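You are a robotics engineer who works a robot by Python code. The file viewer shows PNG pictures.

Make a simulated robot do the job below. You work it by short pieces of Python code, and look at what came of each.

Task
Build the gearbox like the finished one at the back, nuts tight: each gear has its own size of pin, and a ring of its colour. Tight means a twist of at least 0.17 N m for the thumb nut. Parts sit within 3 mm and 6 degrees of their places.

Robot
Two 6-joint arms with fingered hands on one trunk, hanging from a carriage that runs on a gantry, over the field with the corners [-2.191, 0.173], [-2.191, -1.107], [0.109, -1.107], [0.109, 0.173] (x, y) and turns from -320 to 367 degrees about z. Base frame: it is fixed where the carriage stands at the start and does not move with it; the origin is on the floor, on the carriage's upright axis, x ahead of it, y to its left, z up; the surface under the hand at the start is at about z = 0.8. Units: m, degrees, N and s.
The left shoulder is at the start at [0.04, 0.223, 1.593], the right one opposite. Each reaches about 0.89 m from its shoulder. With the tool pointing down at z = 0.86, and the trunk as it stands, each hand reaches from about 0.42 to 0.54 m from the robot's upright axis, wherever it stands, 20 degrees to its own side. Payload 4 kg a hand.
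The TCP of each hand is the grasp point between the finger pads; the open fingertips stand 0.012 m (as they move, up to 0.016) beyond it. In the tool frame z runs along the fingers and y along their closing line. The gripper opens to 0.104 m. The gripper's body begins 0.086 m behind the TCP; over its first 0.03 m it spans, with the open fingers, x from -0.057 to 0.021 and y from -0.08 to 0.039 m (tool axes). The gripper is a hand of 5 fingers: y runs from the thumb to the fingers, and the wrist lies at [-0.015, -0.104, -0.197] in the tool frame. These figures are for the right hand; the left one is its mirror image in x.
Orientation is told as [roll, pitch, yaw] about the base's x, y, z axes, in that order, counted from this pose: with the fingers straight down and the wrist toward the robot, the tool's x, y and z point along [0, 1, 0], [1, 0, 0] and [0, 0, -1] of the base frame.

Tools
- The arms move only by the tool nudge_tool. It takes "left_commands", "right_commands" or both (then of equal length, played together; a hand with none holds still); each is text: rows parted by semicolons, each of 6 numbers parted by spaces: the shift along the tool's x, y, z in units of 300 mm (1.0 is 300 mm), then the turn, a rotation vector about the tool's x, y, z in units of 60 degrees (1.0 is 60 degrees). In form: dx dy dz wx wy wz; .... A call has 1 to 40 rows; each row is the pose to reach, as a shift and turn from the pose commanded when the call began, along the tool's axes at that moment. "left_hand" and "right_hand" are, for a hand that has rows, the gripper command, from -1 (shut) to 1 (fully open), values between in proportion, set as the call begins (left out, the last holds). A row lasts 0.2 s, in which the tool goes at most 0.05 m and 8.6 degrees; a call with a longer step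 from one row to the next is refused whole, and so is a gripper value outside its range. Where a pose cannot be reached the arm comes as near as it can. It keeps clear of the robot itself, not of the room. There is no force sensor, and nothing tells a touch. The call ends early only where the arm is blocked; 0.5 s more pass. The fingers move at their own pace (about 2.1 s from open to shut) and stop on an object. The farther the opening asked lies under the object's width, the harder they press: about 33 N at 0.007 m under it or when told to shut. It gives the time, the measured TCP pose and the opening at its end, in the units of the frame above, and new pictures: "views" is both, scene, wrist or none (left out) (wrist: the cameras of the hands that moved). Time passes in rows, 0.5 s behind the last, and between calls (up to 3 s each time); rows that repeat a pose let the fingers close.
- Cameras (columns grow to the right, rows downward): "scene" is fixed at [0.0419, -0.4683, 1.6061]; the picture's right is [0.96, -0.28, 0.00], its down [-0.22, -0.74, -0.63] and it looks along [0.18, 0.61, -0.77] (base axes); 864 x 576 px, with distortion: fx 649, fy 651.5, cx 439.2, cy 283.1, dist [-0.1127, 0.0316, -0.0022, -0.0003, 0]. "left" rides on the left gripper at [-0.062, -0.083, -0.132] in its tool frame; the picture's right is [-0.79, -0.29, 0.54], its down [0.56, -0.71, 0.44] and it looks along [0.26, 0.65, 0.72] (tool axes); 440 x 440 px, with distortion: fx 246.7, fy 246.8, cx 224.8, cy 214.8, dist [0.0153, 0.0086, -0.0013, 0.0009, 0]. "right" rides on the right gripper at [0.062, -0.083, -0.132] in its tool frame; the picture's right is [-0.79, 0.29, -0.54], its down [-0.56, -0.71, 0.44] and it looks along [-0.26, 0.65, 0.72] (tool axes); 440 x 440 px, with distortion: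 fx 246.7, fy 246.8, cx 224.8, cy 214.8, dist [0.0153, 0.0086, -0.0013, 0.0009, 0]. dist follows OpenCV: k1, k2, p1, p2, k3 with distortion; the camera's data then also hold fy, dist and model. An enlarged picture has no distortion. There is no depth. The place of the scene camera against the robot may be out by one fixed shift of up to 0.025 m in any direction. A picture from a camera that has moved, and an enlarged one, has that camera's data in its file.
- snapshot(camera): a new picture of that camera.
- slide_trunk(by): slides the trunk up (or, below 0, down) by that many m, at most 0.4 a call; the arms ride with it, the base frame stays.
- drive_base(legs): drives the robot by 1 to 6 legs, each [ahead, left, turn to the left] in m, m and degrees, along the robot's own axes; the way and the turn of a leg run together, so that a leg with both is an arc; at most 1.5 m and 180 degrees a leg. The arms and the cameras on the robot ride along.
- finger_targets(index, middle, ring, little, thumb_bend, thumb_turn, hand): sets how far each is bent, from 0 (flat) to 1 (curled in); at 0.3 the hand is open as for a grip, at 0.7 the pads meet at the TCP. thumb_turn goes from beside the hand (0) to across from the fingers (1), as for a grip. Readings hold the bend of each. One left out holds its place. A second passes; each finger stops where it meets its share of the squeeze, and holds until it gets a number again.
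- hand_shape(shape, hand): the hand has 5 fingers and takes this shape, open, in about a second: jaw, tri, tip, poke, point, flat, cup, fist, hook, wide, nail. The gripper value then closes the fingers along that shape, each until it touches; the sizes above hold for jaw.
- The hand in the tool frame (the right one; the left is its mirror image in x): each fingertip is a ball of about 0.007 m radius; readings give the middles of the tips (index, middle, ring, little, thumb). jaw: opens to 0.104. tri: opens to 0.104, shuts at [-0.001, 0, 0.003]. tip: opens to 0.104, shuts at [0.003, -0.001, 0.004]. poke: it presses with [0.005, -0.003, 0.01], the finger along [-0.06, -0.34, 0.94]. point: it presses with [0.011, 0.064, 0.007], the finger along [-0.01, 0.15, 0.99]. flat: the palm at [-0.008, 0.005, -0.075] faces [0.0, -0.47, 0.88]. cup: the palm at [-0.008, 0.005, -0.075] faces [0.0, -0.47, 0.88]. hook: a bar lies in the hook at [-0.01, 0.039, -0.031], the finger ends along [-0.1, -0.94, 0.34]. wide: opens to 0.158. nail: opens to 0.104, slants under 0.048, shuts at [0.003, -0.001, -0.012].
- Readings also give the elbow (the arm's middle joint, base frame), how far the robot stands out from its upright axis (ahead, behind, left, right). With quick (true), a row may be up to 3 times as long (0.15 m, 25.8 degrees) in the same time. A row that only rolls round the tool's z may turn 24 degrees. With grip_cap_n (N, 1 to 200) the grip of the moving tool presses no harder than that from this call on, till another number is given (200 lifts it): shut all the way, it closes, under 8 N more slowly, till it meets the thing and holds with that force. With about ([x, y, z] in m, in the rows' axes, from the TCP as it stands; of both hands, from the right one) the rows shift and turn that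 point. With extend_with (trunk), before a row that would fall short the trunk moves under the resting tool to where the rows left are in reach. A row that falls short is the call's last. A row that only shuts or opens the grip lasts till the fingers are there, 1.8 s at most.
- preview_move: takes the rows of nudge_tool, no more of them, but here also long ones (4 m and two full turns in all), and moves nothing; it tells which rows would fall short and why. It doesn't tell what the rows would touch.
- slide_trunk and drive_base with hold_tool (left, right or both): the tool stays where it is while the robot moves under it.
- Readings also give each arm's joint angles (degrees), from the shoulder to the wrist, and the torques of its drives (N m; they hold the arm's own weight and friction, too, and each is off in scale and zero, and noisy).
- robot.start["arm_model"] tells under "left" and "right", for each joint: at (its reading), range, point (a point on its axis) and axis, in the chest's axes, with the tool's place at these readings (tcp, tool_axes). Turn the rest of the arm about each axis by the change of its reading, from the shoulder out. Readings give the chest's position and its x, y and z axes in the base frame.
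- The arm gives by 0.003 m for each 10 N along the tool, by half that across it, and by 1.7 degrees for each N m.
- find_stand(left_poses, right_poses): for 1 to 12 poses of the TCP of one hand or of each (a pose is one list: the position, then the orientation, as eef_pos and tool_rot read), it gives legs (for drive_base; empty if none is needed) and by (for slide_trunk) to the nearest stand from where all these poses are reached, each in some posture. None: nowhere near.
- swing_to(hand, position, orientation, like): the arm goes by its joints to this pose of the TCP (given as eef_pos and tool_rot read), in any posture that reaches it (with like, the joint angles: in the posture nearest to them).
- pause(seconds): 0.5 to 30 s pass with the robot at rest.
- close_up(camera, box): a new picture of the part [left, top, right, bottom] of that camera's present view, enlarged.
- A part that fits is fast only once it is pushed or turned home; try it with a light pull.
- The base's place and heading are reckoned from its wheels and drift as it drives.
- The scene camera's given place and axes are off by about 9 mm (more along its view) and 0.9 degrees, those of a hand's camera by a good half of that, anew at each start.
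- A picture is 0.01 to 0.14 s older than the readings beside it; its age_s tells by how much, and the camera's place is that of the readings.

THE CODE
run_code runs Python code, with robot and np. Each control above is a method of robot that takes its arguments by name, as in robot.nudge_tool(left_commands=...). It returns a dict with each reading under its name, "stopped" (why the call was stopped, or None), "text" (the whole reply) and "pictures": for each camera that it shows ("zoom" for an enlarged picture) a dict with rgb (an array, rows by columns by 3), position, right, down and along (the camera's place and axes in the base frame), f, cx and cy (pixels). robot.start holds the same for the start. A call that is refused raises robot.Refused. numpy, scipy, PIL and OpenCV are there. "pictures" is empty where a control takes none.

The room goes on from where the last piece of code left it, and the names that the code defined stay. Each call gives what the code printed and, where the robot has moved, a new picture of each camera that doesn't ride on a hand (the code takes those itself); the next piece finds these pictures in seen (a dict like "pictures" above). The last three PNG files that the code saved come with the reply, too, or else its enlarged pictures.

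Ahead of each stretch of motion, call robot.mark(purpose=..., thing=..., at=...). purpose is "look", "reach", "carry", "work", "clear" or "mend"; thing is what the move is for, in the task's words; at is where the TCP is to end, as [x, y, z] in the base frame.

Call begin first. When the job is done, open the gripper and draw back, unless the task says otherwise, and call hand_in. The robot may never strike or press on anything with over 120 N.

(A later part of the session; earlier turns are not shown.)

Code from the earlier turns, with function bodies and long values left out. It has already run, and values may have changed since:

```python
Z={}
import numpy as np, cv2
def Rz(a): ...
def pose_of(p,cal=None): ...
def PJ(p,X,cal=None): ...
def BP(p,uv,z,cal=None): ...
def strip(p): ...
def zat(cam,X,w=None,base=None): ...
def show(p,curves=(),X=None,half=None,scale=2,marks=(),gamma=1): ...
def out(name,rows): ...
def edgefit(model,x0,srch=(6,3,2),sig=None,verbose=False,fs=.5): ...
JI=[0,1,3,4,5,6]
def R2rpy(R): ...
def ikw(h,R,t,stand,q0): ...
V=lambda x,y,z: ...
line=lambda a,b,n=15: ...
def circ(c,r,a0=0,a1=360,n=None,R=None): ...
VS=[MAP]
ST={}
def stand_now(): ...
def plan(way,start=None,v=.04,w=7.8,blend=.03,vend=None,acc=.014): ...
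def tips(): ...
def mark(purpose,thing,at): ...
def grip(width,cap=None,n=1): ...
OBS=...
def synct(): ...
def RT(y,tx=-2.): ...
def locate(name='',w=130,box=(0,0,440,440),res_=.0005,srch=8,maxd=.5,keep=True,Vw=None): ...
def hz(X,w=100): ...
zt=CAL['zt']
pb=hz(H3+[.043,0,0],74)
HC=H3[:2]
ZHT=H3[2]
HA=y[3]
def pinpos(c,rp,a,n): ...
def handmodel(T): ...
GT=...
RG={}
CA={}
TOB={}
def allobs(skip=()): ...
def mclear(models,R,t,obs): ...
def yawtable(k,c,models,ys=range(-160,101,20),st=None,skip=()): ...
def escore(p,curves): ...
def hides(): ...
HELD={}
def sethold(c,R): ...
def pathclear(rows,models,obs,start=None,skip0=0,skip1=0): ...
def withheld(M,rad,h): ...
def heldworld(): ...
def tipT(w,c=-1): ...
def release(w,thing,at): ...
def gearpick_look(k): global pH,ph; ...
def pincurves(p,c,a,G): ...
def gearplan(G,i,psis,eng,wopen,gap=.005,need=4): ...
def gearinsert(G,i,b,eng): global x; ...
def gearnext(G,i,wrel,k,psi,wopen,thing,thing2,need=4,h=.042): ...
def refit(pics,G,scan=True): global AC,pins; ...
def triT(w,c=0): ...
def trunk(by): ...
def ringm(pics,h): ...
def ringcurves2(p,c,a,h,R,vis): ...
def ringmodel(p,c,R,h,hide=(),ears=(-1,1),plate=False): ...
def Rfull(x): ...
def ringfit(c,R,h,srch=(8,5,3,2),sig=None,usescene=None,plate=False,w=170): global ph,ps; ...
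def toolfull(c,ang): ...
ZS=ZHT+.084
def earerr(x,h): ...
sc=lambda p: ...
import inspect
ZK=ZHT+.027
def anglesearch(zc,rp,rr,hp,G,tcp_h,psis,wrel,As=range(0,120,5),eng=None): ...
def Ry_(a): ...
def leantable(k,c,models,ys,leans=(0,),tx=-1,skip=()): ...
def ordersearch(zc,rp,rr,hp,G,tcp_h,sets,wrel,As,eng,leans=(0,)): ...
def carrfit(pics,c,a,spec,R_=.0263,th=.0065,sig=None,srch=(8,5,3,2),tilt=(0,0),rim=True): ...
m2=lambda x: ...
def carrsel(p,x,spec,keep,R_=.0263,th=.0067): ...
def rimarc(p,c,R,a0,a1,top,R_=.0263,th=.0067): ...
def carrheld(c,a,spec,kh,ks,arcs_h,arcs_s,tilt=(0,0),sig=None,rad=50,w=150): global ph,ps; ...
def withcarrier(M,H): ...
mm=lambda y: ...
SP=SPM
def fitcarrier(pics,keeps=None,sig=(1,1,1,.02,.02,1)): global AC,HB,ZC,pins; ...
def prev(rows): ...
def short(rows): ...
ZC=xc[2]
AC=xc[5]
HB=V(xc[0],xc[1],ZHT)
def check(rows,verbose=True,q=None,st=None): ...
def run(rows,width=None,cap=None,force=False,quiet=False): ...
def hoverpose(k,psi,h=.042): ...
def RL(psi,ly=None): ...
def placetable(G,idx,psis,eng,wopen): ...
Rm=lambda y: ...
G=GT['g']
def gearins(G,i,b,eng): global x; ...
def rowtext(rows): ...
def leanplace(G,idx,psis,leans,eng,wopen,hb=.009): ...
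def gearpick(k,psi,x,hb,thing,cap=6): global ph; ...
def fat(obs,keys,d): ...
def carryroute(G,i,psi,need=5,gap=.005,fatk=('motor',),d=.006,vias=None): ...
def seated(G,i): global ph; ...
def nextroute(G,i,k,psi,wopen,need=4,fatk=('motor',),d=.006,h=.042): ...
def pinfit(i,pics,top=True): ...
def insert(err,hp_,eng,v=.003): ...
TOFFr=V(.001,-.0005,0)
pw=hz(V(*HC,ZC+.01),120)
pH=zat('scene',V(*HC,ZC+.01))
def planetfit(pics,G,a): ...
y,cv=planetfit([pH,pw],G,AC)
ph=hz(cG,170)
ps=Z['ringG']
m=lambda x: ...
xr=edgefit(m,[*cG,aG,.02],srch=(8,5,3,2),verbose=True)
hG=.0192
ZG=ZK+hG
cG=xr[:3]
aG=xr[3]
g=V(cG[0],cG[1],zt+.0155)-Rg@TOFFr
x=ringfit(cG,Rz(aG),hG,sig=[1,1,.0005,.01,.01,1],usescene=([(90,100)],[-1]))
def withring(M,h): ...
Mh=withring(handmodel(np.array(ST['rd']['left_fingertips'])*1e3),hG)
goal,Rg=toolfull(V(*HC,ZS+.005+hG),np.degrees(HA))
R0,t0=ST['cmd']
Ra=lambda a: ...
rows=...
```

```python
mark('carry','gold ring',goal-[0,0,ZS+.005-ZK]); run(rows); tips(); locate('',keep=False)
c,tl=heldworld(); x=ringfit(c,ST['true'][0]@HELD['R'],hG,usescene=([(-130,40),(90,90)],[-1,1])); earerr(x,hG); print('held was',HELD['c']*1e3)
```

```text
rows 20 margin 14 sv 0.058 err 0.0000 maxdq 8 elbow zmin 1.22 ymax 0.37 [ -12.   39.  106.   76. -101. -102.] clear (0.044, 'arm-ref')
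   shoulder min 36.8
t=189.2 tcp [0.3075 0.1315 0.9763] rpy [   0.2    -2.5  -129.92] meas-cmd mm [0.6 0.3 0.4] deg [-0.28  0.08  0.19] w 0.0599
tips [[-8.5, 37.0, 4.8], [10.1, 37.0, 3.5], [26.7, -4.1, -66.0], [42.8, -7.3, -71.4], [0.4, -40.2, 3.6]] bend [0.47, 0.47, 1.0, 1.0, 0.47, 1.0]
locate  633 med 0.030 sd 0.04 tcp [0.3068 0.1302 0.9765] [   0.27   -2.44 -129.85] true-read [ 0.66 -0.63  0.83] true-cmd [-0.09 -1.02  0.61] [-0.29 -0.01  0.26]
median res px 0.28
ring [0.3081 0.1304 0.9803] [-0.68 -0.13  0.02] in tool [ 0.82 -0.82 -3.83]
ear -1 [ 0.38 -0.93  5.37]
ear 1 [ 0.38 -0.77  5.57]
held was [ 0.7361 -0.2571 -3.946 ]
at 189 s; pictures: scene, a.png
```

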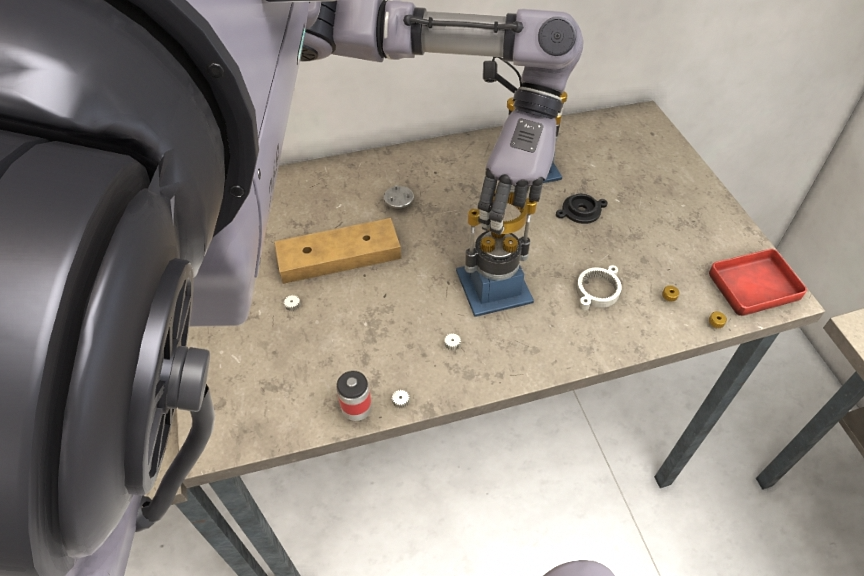

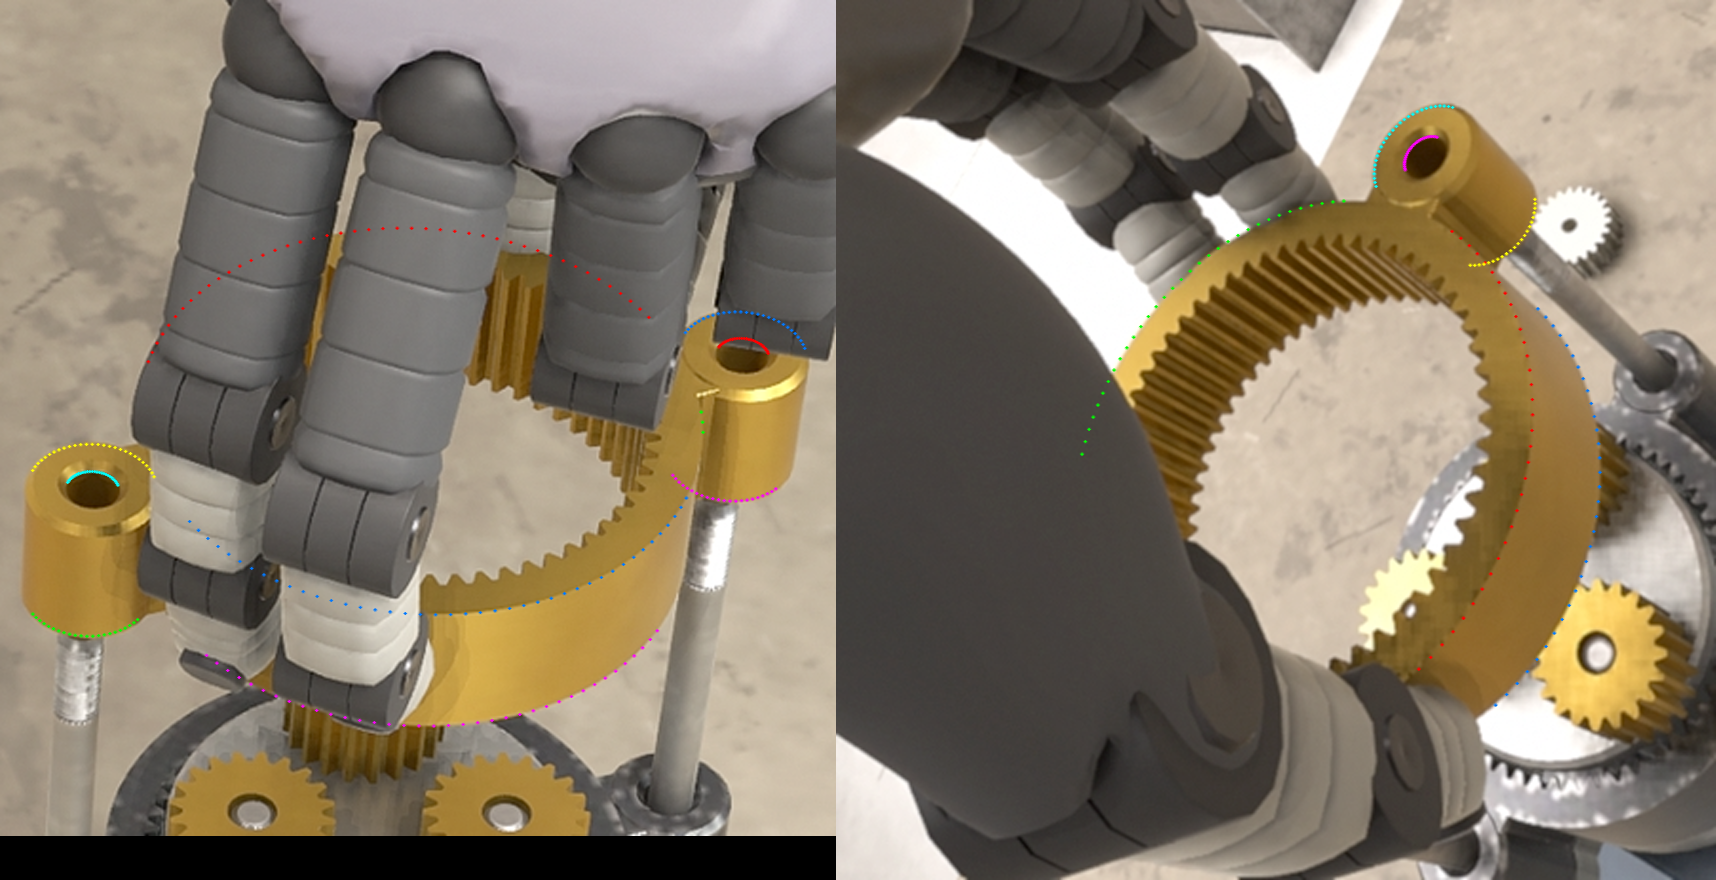

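```python
sethold(x[:3],Rfull(x)); synct(); R,t=ST['cmd']; d=V(-.0004,.0009,0); zb=x[2]-hG
g=t+d+[0,0,ZC+.013-.006-zb]
rows=plan([(t+d-[0,0,.003],R,.003),(t+d-[0,0,.012],R,.004),(g+[0,0,.010],R,.009),(g,R,.004)],blend=.002); run(rows); tips()
locate('',keep=False); c,tl=heldworld(); x=ringfit(c,ST['true'][0]@HELD['R'],hG,usescene=([(-130,40),(90,90)],[-1])); print('bottom-ZK',(x[2]-hG-ZK)*1e3,(x[:2]-HC)*1e3,'held was',HELD['c']*1e3)
```

```text
rows 9 margin 14 sv 0.095 err 0.0000 maxdq 2 elbow zmin 1.20 ymax 0.27 [  -9.   32.   97.   68. -101. -110.] clear (0.065, 'wrist-studB')
   shoulder min 31.8
t=191.3 tcp [0.308  0.1325 0.9272] rpy [   0.2    -2.5  -129.92] meas-cmd mm [1.5 1.4 0.1] deg [ 0.    0.09 -0.07] w 0.0598
tips [[-9.7, 38.0, 4.3], [10.0, 38.2, 4.4], [26.7, -4.1, -66.0], [42.8, -7.3, -71.4], [0.4, -40.2, 3.6]] bend [0.46, 0.46, 1.0, 1.0, 0.47, 0.99]
locate  598 med 0.029 sd 0.04 tcp [0.3064 0.1314 0.9283] [   0.25   -2.4  -129.82] true-read [-0.31 -2.39  0.67] true-cmd [-0.03  0.27  1.2 ] [ 0.05 -0.01  0.04]
median res px 0.26
ring [0.3076 0.1314 0.932 ] [-0.06 -0.08  0.36] in tool [ 0.88 -0.67 -3.69]
bottom-ZK 14.166747517280974 [-0.1536  0.3901] held was [ 0.8246 -0.8222 -3.8294]
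at 191 s; pictures: scene, a.png
```

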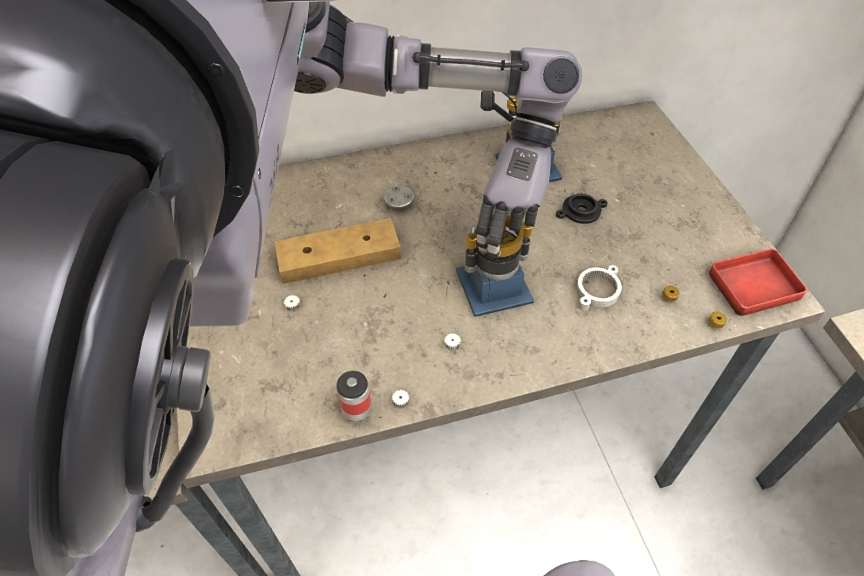

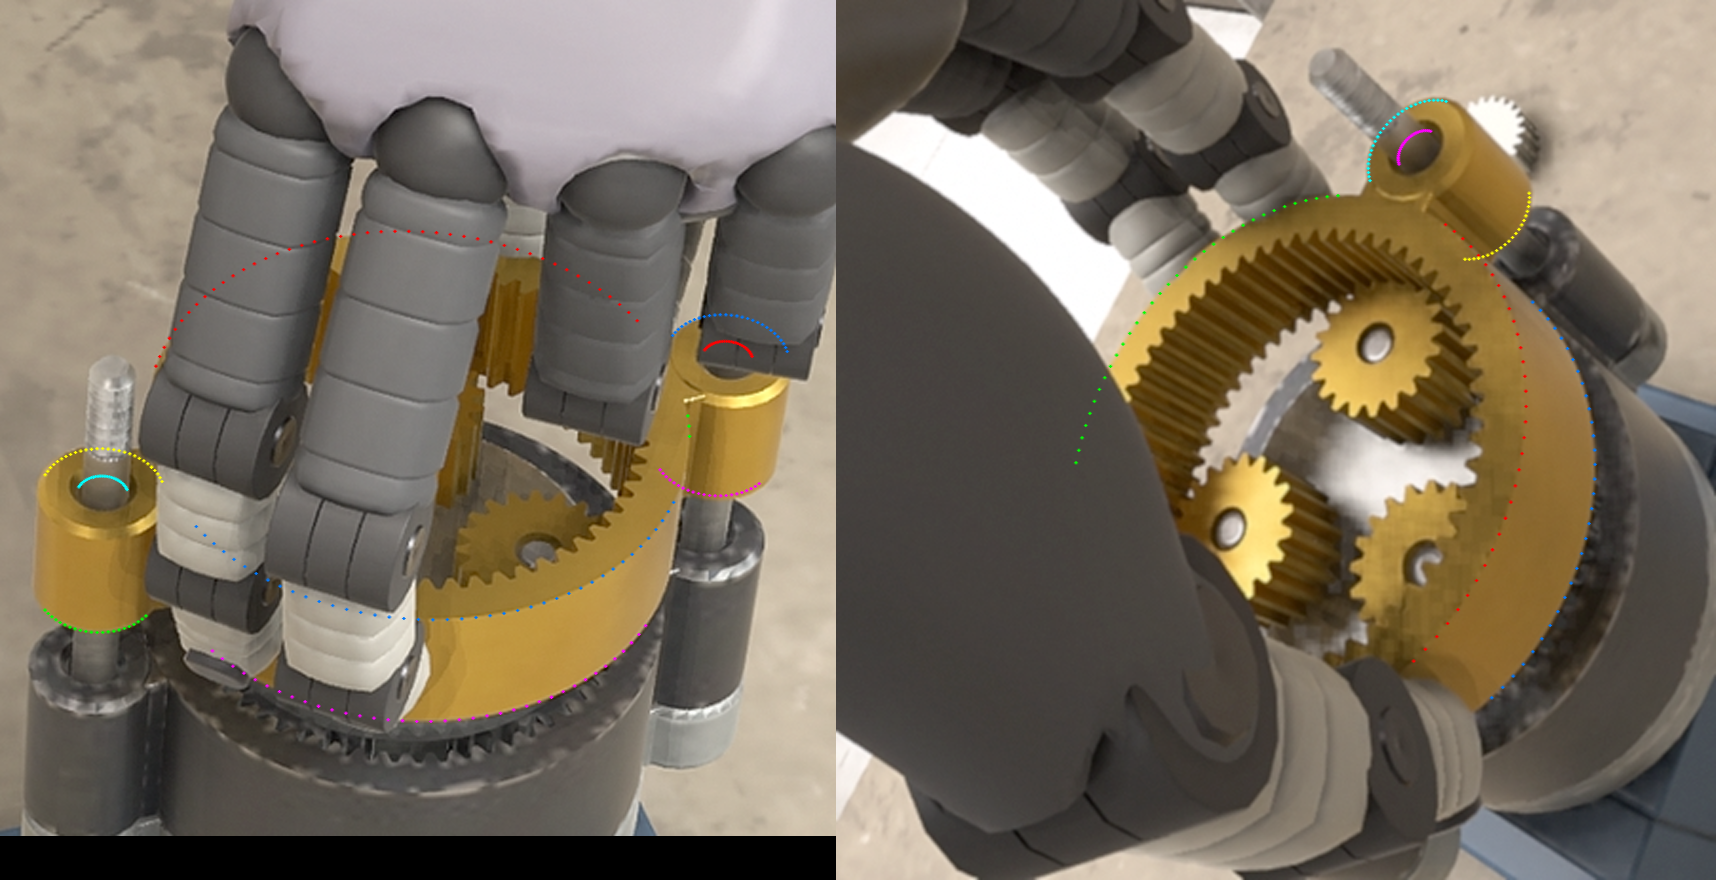

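```python
synct(); R,t=ST['cmd']; g=t+[0,0,ZG-x[2]-.0006]
Mh=handmodel(np.array(ST['rd']['left_fingertips'])*1e3)
print(mclear([Mh,handmodel(triT(74))],R,g,{k:OBS[k] for k in ('studA','studB')}))
rows=plan([(g+[0,0,.004],R,.006),(g,R,.003)],blend=.002); run(rows); tips()
locate('',keep=False); c,tl=heldworld(); x=ringfit(c,ST['true'][0]@HELD['R'],hG,usescene=([(-130,40),(90,90)],[-1])); print('top-ZHT',(x[2]-ZHT)*1e3,(x[:2]-HC)*1e3,'held was',HELD['c']*1e3)
```

```text
(6, 'studB')
rows 4 margin 14 sv 0.108 err 0.0000 maxdq 1 elbow zmin 1.20 ymax 0.24 [  -9.   30.   94.   66. -100. -112.] clear (0.052, 'wrist-studB')
   shoulder min 30.2
t=192.5 tcp [0.3082 0.133  0.9139] rpy [   0.2    -2.5  -129.92] meas-cmd mm [1.8 1.6 0.4] deg [-0.05  0.1  -0.11] w 0.0576
tips [[-9.6, 35.9, 3.4], [10.1, 36.2, 4.3], [26.7, -4.1, -66.0], [42.8, -7.3, -71.4], [-1.5, -38.3, 3.7]] bend [0.47, 0.48, 1.0, 1.0, 0.48, 0.99]
locate  683 med 0.029 sd 0.03 tcp [0.3069 0.1314 0.9143] [   0.29   -2.35 -129.88] true-read [-0.28 -1.78  1.1 ] true-cmd [ 0.54 -0.01  0.74] [ 0.01 -0.06 -0.07]
median res px 0.25
ring [0.3074 0.1317 0.9182] [ 0.14 -0.16  0.87] in tool [ 0.17 -0.44 -3.93]
top-ZHT 46.586997540837615 [-0.3023  0.6724] held was [ 0.8246 -0.8222 -3.8294]
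at 192 s; pictures: scene, a.png
```

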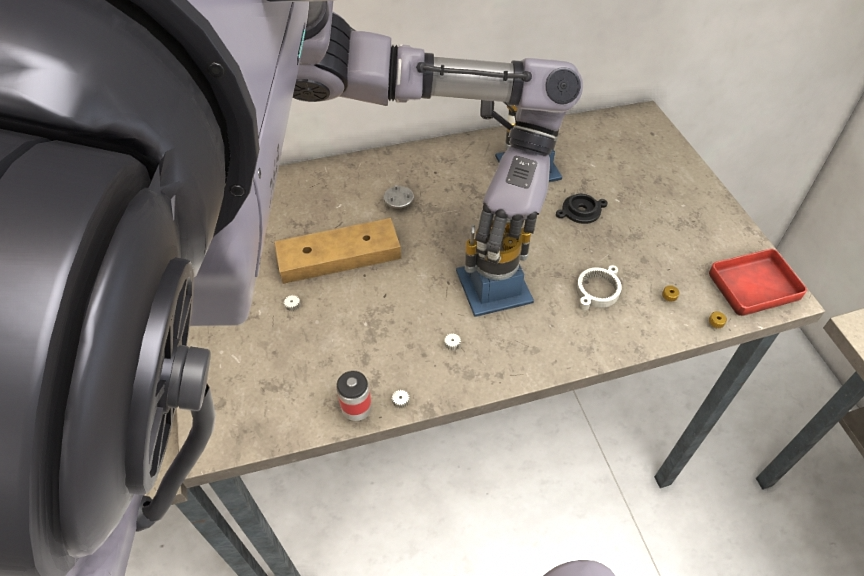

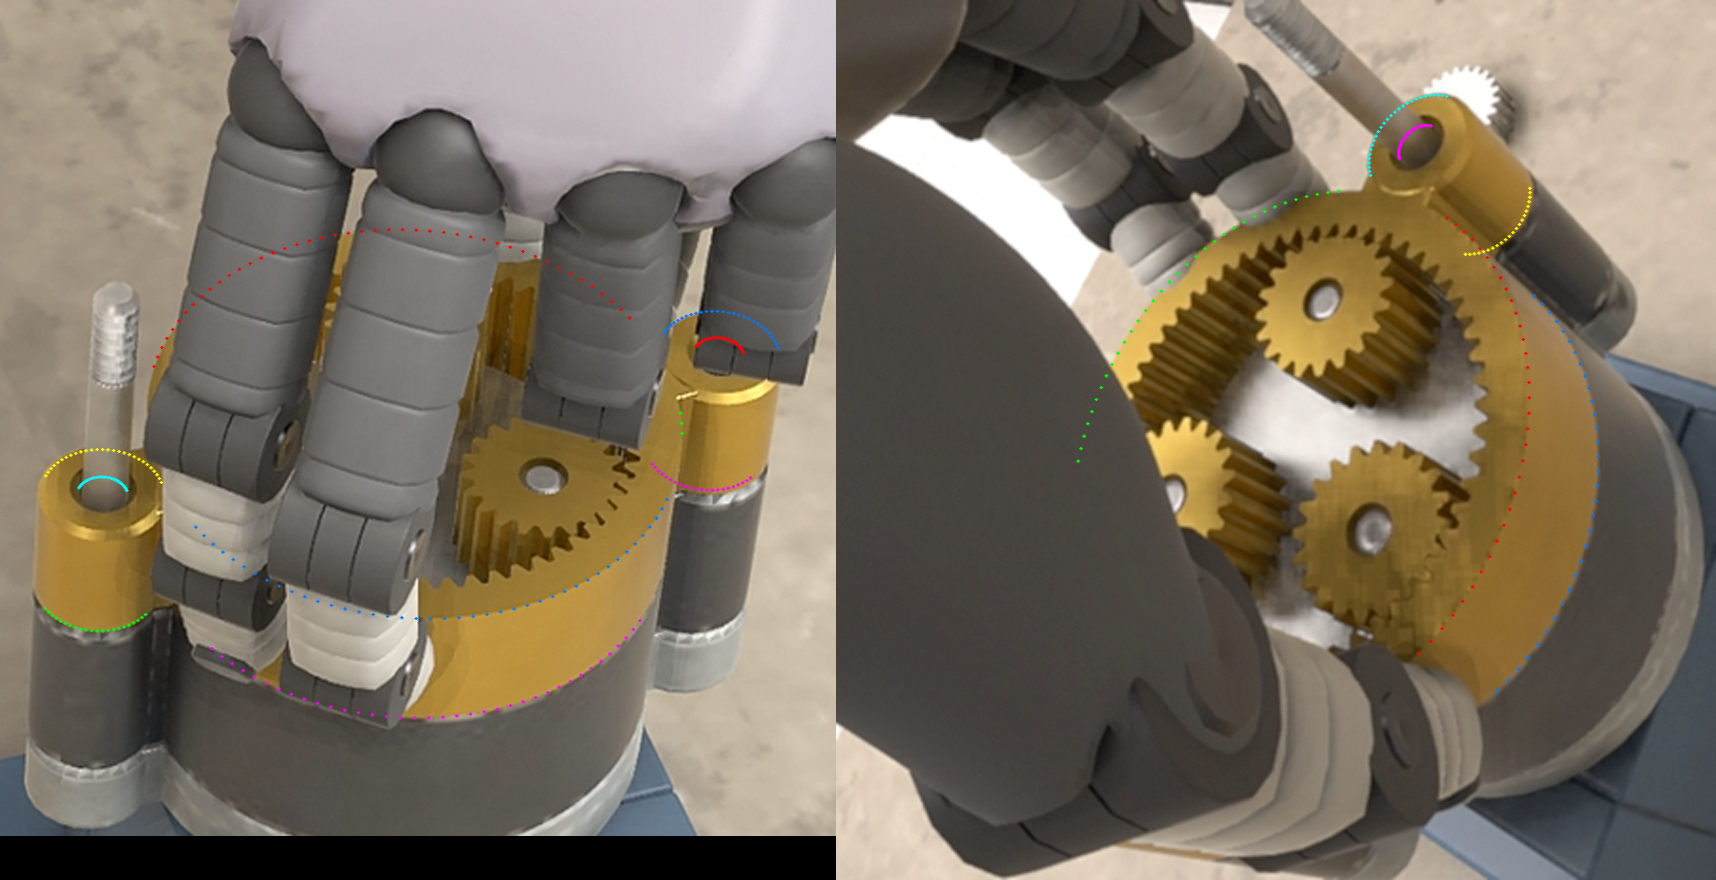

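```python
for k in ('pin0','pin1','pin2','disc'): OBS.pop(k,None)
OBS['housing']=(HC,.035,ZG+.0004); OBS['earA']=(OBS['studA'][0],.008,ZG); OBS['earB']=(OBS['studB'][0],.008,ZG)
NEG=list(range(-130,-39,10))
ordersearch(ZG+.0064,.0175,.002,.0097,GT['w'],.0112,[(NEG,NEG,NEG)],28,range(0,120,10),.006,leans=(0,8))
cS=CA['cS']['c']
yawtable('cS',cS,[handmodel(triT(66,-1.5))],range(-140,61,10))
print([(y,mclear([handmodel(triT(60,-1.5))],RT(y,-1),V(*HC,ZG+.0125),{k:OBS[k] for k in ('studA','studB')})[0]) for y in range(-140,61,10)])
```

```text
0 (1, 17, (0, 2, 1), [(10, -100, 8), (6, -50, 0), (1, -120, 0)])
10 (3, 14, (2, 1, 0), [(7, -100, 0), (3, -120, 0), (4, -80, 8)])
20 (4, 14, (0, 2, 1), [(6, -90, 8), (4, -40, 0), (4, -110, 0)])
30 (2, 13, (0, 2, 1), [(5, -80, 8), (2, -60, 8), (6, -110, 0)])
40 (2, 22, (1, 2, 0), [(14, -90, 0), (6, -130, 8), (2, -40, 8)])
50 (3, 26, (1, 2, 0), [(16, -90, 8), (7, -120, 8), (3, -40, 0)])
60 (1, 24, (1, 2, 0), [(16, -80, 0), (7, -110, 0), (1, -40, 8)])
70 (4, 24, (1, 0, 2), [(15, -70, 0), (5, -40, 8), (4, -120, 8)])
80 (4, 16, (0, 2, 1), [(6, -90, 8), (4, -110, 0), (6, -60, 0)])
90 (5, 18, (0, 2, 1), [(6, -80, 8), (7, -110, 0), (5, -50, 0)])
100 (3, 18, (0, 2, 1), [(7, -70, 0), (8, -100, 8), (3, -50, 0)])
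110 (1, 15, (1, 0, 2), [(7, -60, 0), (1, -50, 8), (7, -90, 0)])
cS:  -140:[m7 s38 c6blk81] -130:[m12 s32 c3blk81] -120:[m16 s28 c4blk81] -110:[m22 s27 c8blk81] -100:[m27 s29 c9blk81] -90:[m33 s33 c13] -80:[m32 s39 c20] -70:[m29 s45 c28] -60:[m25 s52 c36] -50:[m19 s58 c45] -40:[m10 s63 c53] -30:[m0 s52 c60] 30:[m12 s22 c23] 40:[m14 s36 c17] 50:[m16 s58 c13] 60:[m18 s79 c11blk81]
[(-140, 9), (-130, 14), (-120, 12), (-110, 10), (-100, 8), (-90, 6), (-80, 3), (-70, 2), (-60, 3), (-50, 6), (-40, 7), (-30, 1), (-20, -6), (-10, -8), (0, -10), (10, -8), (20, -6), (30, 1), (40, 8), (50, 14), (60, 12)]
at 192 s; pictures: none, as the robot has not moved
```

```python
synct(); R0,t0=ST['cmd']; TOFFc=V(.0015,-.0015,0)
def armymax(rows):
    q=np.array(ST['rd']['left_joint angles'])[JI]; w=[]
    for R,t in rows:
        q,e,mg,sv,P=ikw('left',R,t,stand_now(),q); w.append([P[2][1],P[3][1],P[4][1],(t+R@[-.062,-.083,-.132])[1]])
    return np.round(np.max(w,0),3)
S0=zat('scene',V(.2,.5,zt),400) if False else None
p0=VS[0]; print([np.round(BP(dict(strip(p0)),np.array(uv),zt),3) for uv in ()])
for psi in (-45,-70,-95):
    Rg=RT(psi,-1); goal=V(cS[0],cS[1],zt+.055)-Rg@TOFFc
    rows=plan([(t0+[0,0,.055],R0,.025),(V(.29,.19,.995),RT((-130*2+psi)/3,-2),.04),(V(.225,.33,.93),RT(psi-8,-1),.04),(goal+[0,0,.02],Rg,.03),(goal,Rg,.018)],blend=[.02,.04,.04,.02])
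    check(rows); print(psi,armymax(rows),pathclear(rows,[handmodel(triT(76))],{k:o for k,o in allobs().items() if k not in ('housing','earA','earB')}))
pb=zat('scene',V(.2,.52,zt),420); out('a.png',[[show(pb,[line(V(-.1,.52,zt),V(.6,.52,zt),60)],scale=1.5)]])
```

```text
[]
rows 16 margin 0 sv 0.025 err 0.0187 maxdq 15 elbow zmin 1.20 ymax 0.40 [ -43.   56.   70.  142.  -35. -113.] clear (0.062, 'wrist-studB')
   shoulder min 31.4
-45 [0.397 0.421 0.448 0.377] (6, 'studB', 0)
rows 13 margin 14 sv 0.041 err 0.0000 maxdq 15 elbow zmin 1.20 ymax 0.39 [ -34.   54.   64.  124.  -54. -120.] clear (0.062, 'wrist-studB')
   shoulder min 31.4
-70 [0.394 0.415 0.468 0.42 ] (6, 'studB', 0)
rows 13 margin 14 sv 0.054 err 0.0000 maxdq 14 elbow zmin 1.20 ymax 0.38 [ -25.   52.   61.  106.  -70. -131.] clear (0.061, 'wrist-studB')
   shoulder min 31.3
-95 [0.385 0.4   0.468 0.452] (6, 'studB', 0)
Traceback (most recent call last):
  File "code150", line 13, in <module>
    pb=zat('scene',V(.2,.52,zt),420); out('a.png',[[show(pb,[line(V(-.1,.52,zt),V(.6,.52,zt),60)],scale=1.5)]])
TypeError: 'NoneType' object is not iterable
at 192 s; pictures: none, as the robot has not moved
```

```python
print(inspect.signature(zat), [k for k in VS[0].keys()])
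S=robot.snapshot(camera='scene')['pictures']['scene']
from PIL import Image
im=Image.fromarray(S['rgb']).crop((560,0,864,330)).resize((1216,1320),Image.LANCZOS); im.save('a.png')
for uv in ((654,101),(400,139),(823,313),(780,246),(863,134)):
    p=zat('scene',V(*HC,ZG)); 
    # ray through the distorted scene pixel
    K=np.array([[649,0,439.2],[0,651.5,283.1],[0,0,1]]); import cv2
    n=cv2.undistortPoints(np.array([[uv]],float),K,np.array([-0.1127,0.0316,-0.0022,-0.0003,0]))[0,0]
    Rc,tc=pose_of(p)[:2]; d=Rc@V(n[0],n[1],1) if abs((Rc@V(0,0,1))[2]+.77)<.05 else Rc.T@V(n[0],n[1],1)
    print(uv,'on table',tc+d*(zt-tc[2])/d[2],'on floor',tc+d*(0-tc[2])/d[2])
```

```text
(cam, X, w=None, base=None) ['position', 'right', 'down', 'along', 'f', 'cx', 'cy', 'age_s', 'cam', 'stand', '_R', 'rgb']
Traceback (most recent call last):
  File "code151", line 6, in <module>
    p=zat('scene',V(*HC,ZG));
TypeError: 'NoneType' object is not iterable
at 192 s; pictures: a.png
```

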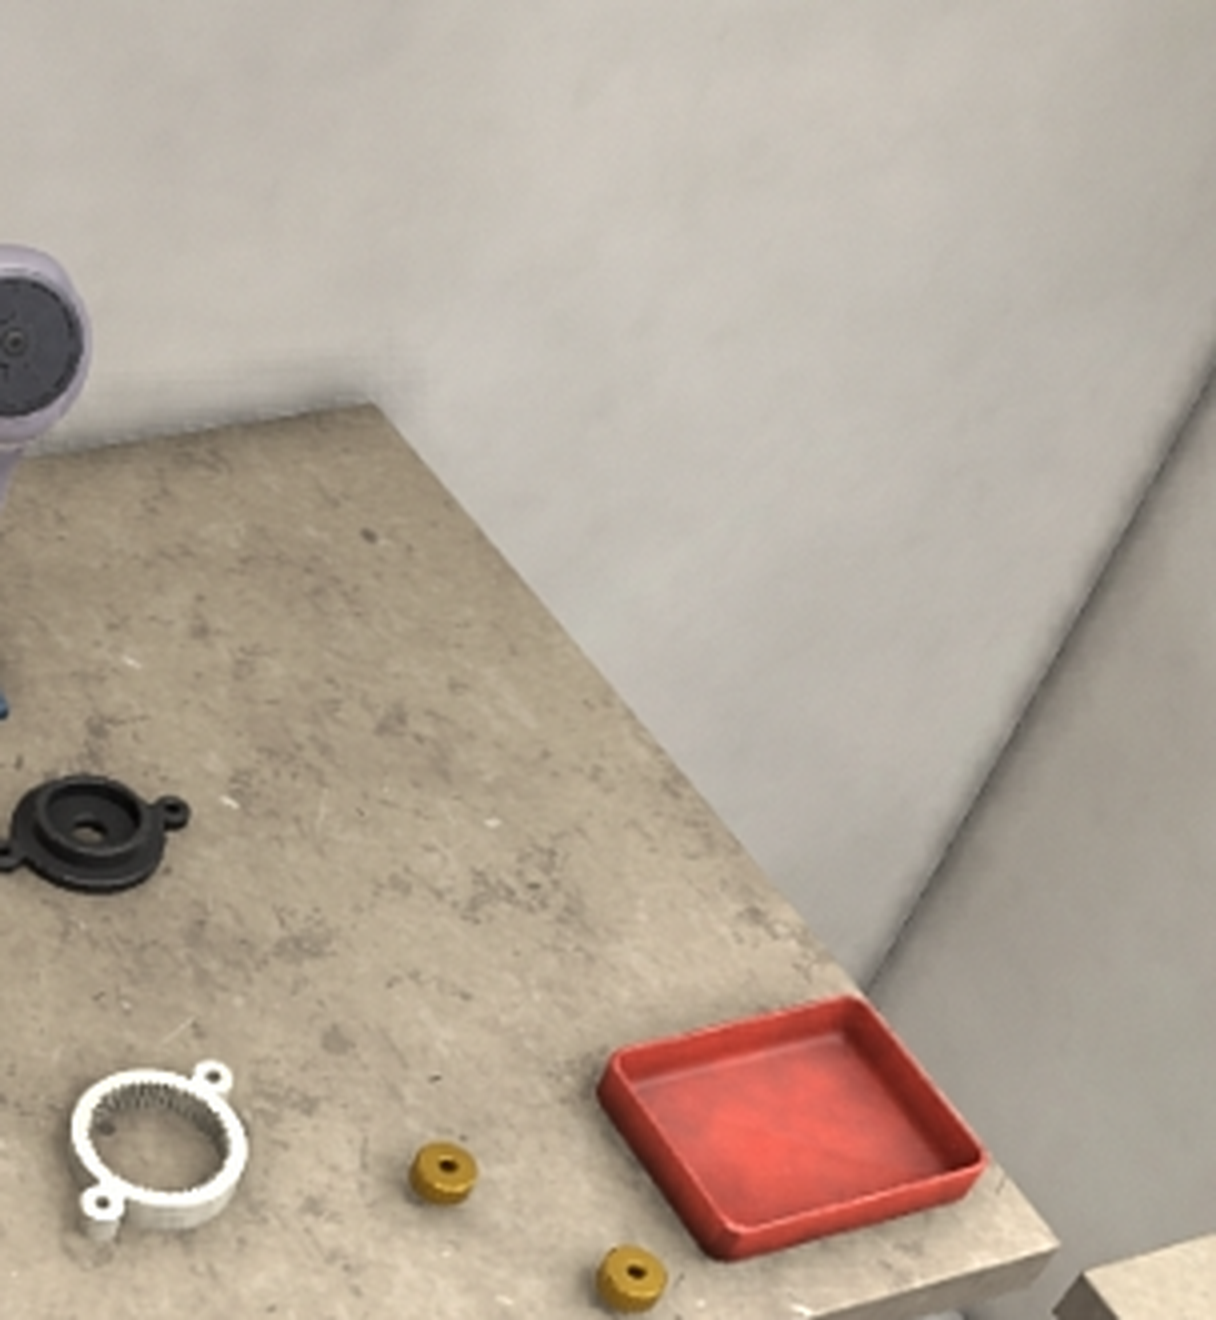

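```python
import dis
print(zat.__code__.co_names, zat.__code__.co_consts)
dis.dis(zat)
import types
for n,f in list(globals().items()):
    if isinstance(f,types.FunctionType):
        def names(c): return set(c.co_names).union(*[names(k) for k in c.co_consts if isinstance(k,types.CodeType)])
        nm=names(f.__code__)
        if 'S0' in nm or 'S' in nm or 'p0' in nm: print(n,[k for k in ('S0','S','p0') if k in nm])
```

```text
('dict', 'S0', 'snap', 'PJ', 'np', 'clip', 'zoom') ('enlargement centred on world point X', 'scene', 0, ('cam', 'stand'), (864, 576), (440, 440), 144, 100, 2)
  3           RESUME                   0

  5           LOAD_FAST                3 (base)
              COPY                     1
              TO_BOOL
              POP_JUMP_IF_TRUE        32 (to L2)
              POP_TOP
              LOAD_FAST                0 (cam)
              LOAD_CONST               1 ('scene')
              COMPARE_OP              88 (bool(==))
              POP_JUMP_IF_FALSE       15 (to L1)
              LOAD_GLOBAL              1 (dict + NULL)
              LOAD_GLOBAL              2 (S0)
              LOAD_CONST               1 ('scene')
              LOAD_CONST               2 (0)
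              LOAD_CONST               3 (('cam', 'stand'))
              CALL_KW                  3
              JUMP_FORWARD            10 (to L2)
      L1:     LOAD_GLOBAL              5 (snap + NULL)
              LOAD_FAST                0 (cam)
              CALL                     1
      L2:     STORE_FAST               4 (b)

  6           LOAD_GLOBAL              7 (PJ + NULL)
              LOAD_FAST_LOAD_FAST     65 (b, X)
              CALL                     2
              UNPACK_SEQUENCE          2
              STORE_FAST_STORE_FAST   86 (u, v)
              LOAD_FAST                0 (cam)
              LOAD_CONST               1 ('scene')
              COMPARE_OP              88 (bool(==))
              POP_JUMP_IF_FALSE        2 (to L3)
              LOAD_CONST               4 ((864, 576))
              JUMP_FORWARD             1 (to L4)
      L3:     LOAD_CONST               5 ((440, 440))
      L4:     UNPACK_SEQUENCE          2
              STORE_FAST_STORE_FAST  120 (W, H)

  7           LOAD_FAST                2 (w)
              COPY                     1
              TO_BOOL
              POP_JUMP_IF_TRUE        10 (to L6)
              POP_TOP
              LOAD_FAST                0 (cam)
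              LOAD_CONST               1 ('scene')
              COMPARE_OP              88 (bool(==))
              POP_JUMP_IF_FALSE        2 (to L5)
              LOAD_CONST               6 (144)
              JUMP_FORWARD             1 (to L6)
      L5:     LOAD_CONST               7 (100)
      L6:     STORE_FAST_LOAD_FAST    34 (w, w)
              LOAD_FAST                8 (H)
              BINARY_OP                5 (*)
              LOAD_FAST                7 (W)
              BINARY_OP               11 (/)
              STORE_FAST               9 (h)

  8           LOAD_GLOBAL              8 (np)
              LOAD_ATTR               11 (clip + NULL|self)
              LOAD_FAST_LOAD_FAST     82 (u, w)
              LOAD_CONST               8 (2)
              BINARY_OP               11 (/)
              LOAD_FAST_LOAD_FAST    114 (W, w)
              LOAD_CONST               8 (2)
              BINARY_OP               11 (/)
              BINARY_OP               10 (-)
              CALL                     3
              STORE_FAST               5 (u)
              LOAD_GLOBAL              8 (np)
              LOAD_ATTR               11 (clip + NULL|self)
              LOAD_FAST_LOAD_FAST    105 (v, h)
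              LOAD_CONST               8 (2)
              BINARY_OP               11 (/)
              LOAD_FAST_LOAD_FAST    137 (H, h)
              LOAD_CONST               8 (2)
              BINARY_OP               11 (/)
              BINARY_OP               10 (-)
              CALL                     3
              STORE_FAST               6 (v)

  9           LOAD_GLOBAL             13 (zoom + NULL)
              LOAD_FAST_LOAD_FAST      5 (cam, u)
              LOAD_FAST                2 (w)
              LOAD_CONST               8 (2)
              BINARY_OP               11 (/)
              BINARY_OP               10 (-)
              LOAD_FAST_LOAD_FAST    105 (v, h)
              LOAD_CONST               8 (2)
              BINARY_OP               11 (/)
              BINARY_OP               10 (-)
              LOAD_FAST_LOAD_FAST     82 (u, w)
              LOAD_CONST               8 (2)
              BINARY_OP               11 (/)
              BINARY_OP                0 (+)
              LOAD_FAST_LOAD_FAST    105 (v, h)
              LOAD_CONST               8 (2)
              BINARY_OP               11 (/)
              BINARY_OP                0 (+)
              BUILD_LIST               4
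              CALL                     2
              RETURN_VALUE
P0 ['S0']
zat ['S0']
at 192 s; pictures: none, as the robot has not moved
```

```python
S0=robot.start['pictures']['scene']; print(PJ(dict(S0,cam='scene',stand=0),V(*HC,ZG)))
used={}
for n,f in list(globals().items()):
    if isinstance(f,types.FunctionType) and f.__module__==zat.__module__:
        def gl(c): return {i.argval for i in dis.get_instructions(c) if i.opname=='LOAD_GLOBAL'}.union(*[gl(k) for k in c.co_consts if isinstance(k,types.CodeType)])
        for k in gl(f.__code__):
            if k in globals() and not callable(globals()[k]) and not isinstance(globals()[k],types.ModuleType): used.setdefault(k,[]).append(n)
print({k:v[:3] for k,v in used.items()})
sp=dict(S0,cam='scene',stand=0)
for uv in ((654,101),(400,139),(823,313),(778,246),(863,94)):
    print(uv,'table',BP(sp,np.array(uv,float),zt),[np.round(BP(sp,np.array(uv,float),z_)[:2],3) for z_ in (0,.2,.4,.6)])
```

```text
[499.2734 236.9991]
{'robot': ['zoom', 'snap', 'run'], 'STAND': ['zoom', 'b2w', 'w2b'], 'pts': ['P0', 'G0'], 'S0': ['P0', 'zat'], 'PIV': ['b2w', 'w2b'], 'CAL': ['b2w', 'w2b', 'pose_of'], 'pR3': ['mR'], 'ps': ['m', 'mO3', 'fitcar'], 'ph': ['m', 'mO2', 'mO3'], 'VIEWS': ['addview', 'bundle', 'look'], 'VS': ['bundle', 'look', 'locate'], 'EXTRA': ['bundle'], 'zt': ['G0', 'mB', 'mF'], 'S0c': ['G0'], 'R0T': ['rpy2R', 'R2rpy', 'Ryaw'], 'ARM': ['fk', 'ik'], 'HC': ['tasks', 'vis', 'gearpick_look'], 'CS': ['vis'], 'p': ['mB', 'mH', 'mO'], 'pF': ['mF'], 'pRef': ['mF2'], 'xR': ['hgt'], 'TOBS': ['addtip', 'etips'], 'ST': ['upd', 'meas', 'sync'], 'JI': ['check', '_check0', 'armymax'], 'xB': ['fitbear', 'bc', 'mBr'], 'l': ['hz'], 'Tw': ['sp'], 'MR': ['tool_from'], 'Mt': ['tool_from'], 'pc': ['mH2'], 'pb': ['mH2'], 'ZH': ['mH2'], 'pa':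 ['mH2'], 'xH': ['mH2'], 'FL': ['handmodel'], 'MCP': ['handmodel'], 'OBS': ['studs', 'handclear', 'allobs'], 'pZ': ['mO2'], 'cinT': ['toolfor', 'fitcar'], 'RinT': ['toolfor', 'fitcar'], 'pt': ['mT', 'mBr'], 'TOB': ['allobs', 'gearpick'], 'TP': ['toothline', 'gearcurves'], 'HELD': ['sethold', 'toolat', 'withheld'], 'ZC': ['gearlook', 'refpins', 'gearpick_look'], 'AC': ['gearlook', 'refpins', 'gearpick_look'], 'HB': ['gearlook', 'refpins', 'gearpick_look'], 'ZHT': ['refpins', 'sc', 'fitcarrier'], 'GOFF': ['hoverpose', 'anglesearch', 'leantable'], 'GE': ['hoverpose', 'gearpick_look'], 'SP': ['gearpick_look', 'pincurves', 'refit'], 'GT': ['gearpick_look', 'gearpick'], 'pH': ['gearpick_look', 'gearinsert'], 'FULL': ['pincurves', 'refit', 'gearnext'], 'pins': ['refit', 'gearplan', 'gearinsert'], 'PP': ['gearpick', 'leanplace'], 'VIAS': ['gearplan', 'gearnext', 'carryroute'], 'x': ['gearinsert', 'gearins'], 'HA': ['earerr'], 'ZS': ['earerr', 'sc'], 'H3': ['sc'], 'pK': ['mm'], 'ZK': ['mm'], 'LEAN': ['RL']}
(654, 101) table [0.8173 0.5249 0.8016] [array([1.59 , 1.517]), array([1.397, 1.27 ]), array([1.204, 1.022]), array([1.012, 0.775])]
(400, 139) table [0.2537 0.5428 0.8016] [array([0.471, 1.553]), array([0.417, 1.301]), array([0.363, 1.049]), array([0.308, 0.797])]
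(823, 313) table [ 0.8089 -0.0721  0.8016] [array([1.574, 0.332]), array([1.383, 0.231]), array([1.192, 0.13 ]), array([1.001, 0.03 ])]
(778, 246) table [0.8239 0.0777 0.8016] [array([1.603, 0.63 ]), array([1.409, 0.492]), array([1.214, 0.354]), array([1.02 , 0.217])]
(863, 94) table [1.3231 0.4319 0.8016] [array([2.594, 1.333]), array([2.277, 1.108]), array([1.96 , 0.883]), array([1.643, 0.659])]
at 192 s; pictures: none, as the robot has not moved
```

```python
obx={k:o for k,o in allobs().items() if k not in ('housing','earA','earB')}; Mo=handmodel(triT(76)); best=[]
for psi in (-50,-56):
  Rg=RT(psi,-1); goal=V(cS[0],cS[1],zt+.055)-Rg@TOFFc
  for v1,y1 in (((.29,.19,.992),-115),((.29,.19,.992),-95),((.30,.17,.992),-80),((.30,.16,.992),-60)):
    for v2 in ((.25,.27,.90),(.26,.25,.92),(.23,.28,.885)):
      for y2 in (-85,-70,-55):
        if y2<y1: continue
        rows=plan([(t0+[0,0,.055],R0,.025),(V(*v1),RT(y1,-2),.04),(V(*v2),RT(y2,-1),.04),(goal+[0,0,.014],Rg,.03),(goal,Rg,.018)],blend=[.02,.04,.04,.012])
        w=check(rows,False)
        if w[2]<1e-4 and w[0]>4:
            pc=pathclear(rows,[Mo],obx,skip0=3)
            if pc[0]>=12: best.append((len(rows),round(w[3]),round(w[0]),round(w[1],3),pc,armymax(rows)[2],psi,v1,y1,v2,y2,rows))
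best.sort(key=lambda b:(b[0]+b[1]))
for b_ in best[:8]: print(b_[:-1])
```

```text
(15, 13, 14, np.float64(0.046), (17, 'studA', 3), np.float64(0.453), -50, (0.29, 0.19, 0.992), -95, (0.25, 0.27, 0.9), -70)
(15, 13, 14, np.float64(0.06), (14, 'studA', 3), np.float64(0.459), -56, (0.29, 0.19, 0.992), -115, (0.23, 0.28, 0.885), -70)
(15, 13, 14, np.float64(0.046), (17, 'studA', 3), np.float64(0.459), -56, (0.29, 0.19, 0.992), -95, (0.25, 0.27, 0.9), -70)
(16, 13, 14, np.float64(0.059), (14, 'studA', 3), np.float64(0.453), -50, (0.29, 0.19, 0.992), -115, (0.25, 0.27, 0.9), -70)
(15, 14, 14, np.float64(0.06), (14, 'studA', 3), np.float64(0.453), -50, (0.29, 0.19, 0.992), -115, (0.23, 0.28, 0.885), -70)
(16, 13, 14, np.float64(0.043), (17, 'studA', 3), np.float64(0.453), -50, (0.29, 0.19, 0.992), -95, (0.26, 0.25, 0.92), -70)
(16, 13, 14, np.float64(0.045), (17, 'studA', 3), np.float64(0.453), -50, (0.29, 0.19, 0.992), -95, (0.23, 0.28, 0.885), -70)
(17, 12, 14, np.float64(0.039), (21, 'studA', 9), np.float64(0.453), -50, (0.3, 0.17, 0.992), -80, (0.25, 0.27, 0.9), -70)
at 192 s; pictures: none, as the robot has not moved
```

```python
rows=best[3][-1]; Rg=RT(-50,-1)
release(.074,'gold ring',t0+[0,0,.07]); mark('reach','carrier with the thin pins',cS)
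run(rows); tips(); locate('overcS',keep=True)
SPS=(3,.0175,.002,.0097); ph=hz(cS,150); ps=Z['cS']; pG=zat('scene',V(*HC,ZG))
x,m=carrfit([ph,ps],cS,CA['cS']['a'],SPS,sig=[1,1,1,1e-5,1e-5,1],th=.0067); print((x[:3]-cS)*1e3)
out('a.png',[[show(pG,[circ(V(*HC,ZG),.035)],V(*HC,ZG),220,1.9,gamma=.8),show(ph,[q for p,q in m(x) if p is ph],scale=2,gamma=.8)]])
```

```text
rows 1 margin 14 sv 0.109 err 0.0000 maxdq 1 elbow zmin 1.20 ymax 0.23 [  -9.   30.   94.   66. -101. -112.] clear (0.053, 'wrist-studB')
   shoulder min 30.2
t=194.0 tcp [0.3072 0.1337 0.912 ] rpy [   0.2    -2.2  -129.72] meas-cmd mm [ 0.2  2.3 -2.3] deg [ 0.17 -0.03  0.16] w 0.0758
tips [[-10.1, 44.4, 3.9], [10.1, 43.5, 4.5], [27.0, -6.6, -56.5], [41.7, -9.0, -62.2], [0.8, -44.5, 3.0]] bend [0.41, 0.41, 0.95, 0.97, 0.41, 0.99]
rows 16 margin 14 sv 0.059 err 0.0000 maxdq 13 elbow zmin 1.20 ymax 0.38 [ -42.   56.   69.  138.  -39. -114.] clear (0.062, 'wrist-studB')
   shoulder min 31.3
t=197.6 tcp [0.2067 0.3635 0.8535] rpy [ -0.2   -1.   -49.82] meas-cmd mm [-0.2  2.7 -3.1] deg [-0.13  0.15  0.17] w 0.0757
tips [[-10.1, 44.4, 3.9], [10.1, 43.5, 4.5], [26.6, -7.4, -54.6], [41.5, -9.8, -62.2], [0.8, -44.5, 3.0]] bend [0.41, 0.41, 0.95, 0.96, 0.41, 0.99]
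locate overcS 665 med 0.040 sd 0.02 tcp [0.2076 0.3619 0.8552] [ -0.15  -1.05 -50.  ] true-read [ 0.33 -1.92 -0.27] true-cmd [ 0.76  1.1  -1.41] [-0.14  0.08  0.  ]
median res px 0.20
carrier [0.2074 0.3647 0.8188] h 17.24 [ 0.   -0.   90.54]
[ 0.3332  1.7264 -1.7631]
at 198 s; pictures: scene, a.png
```

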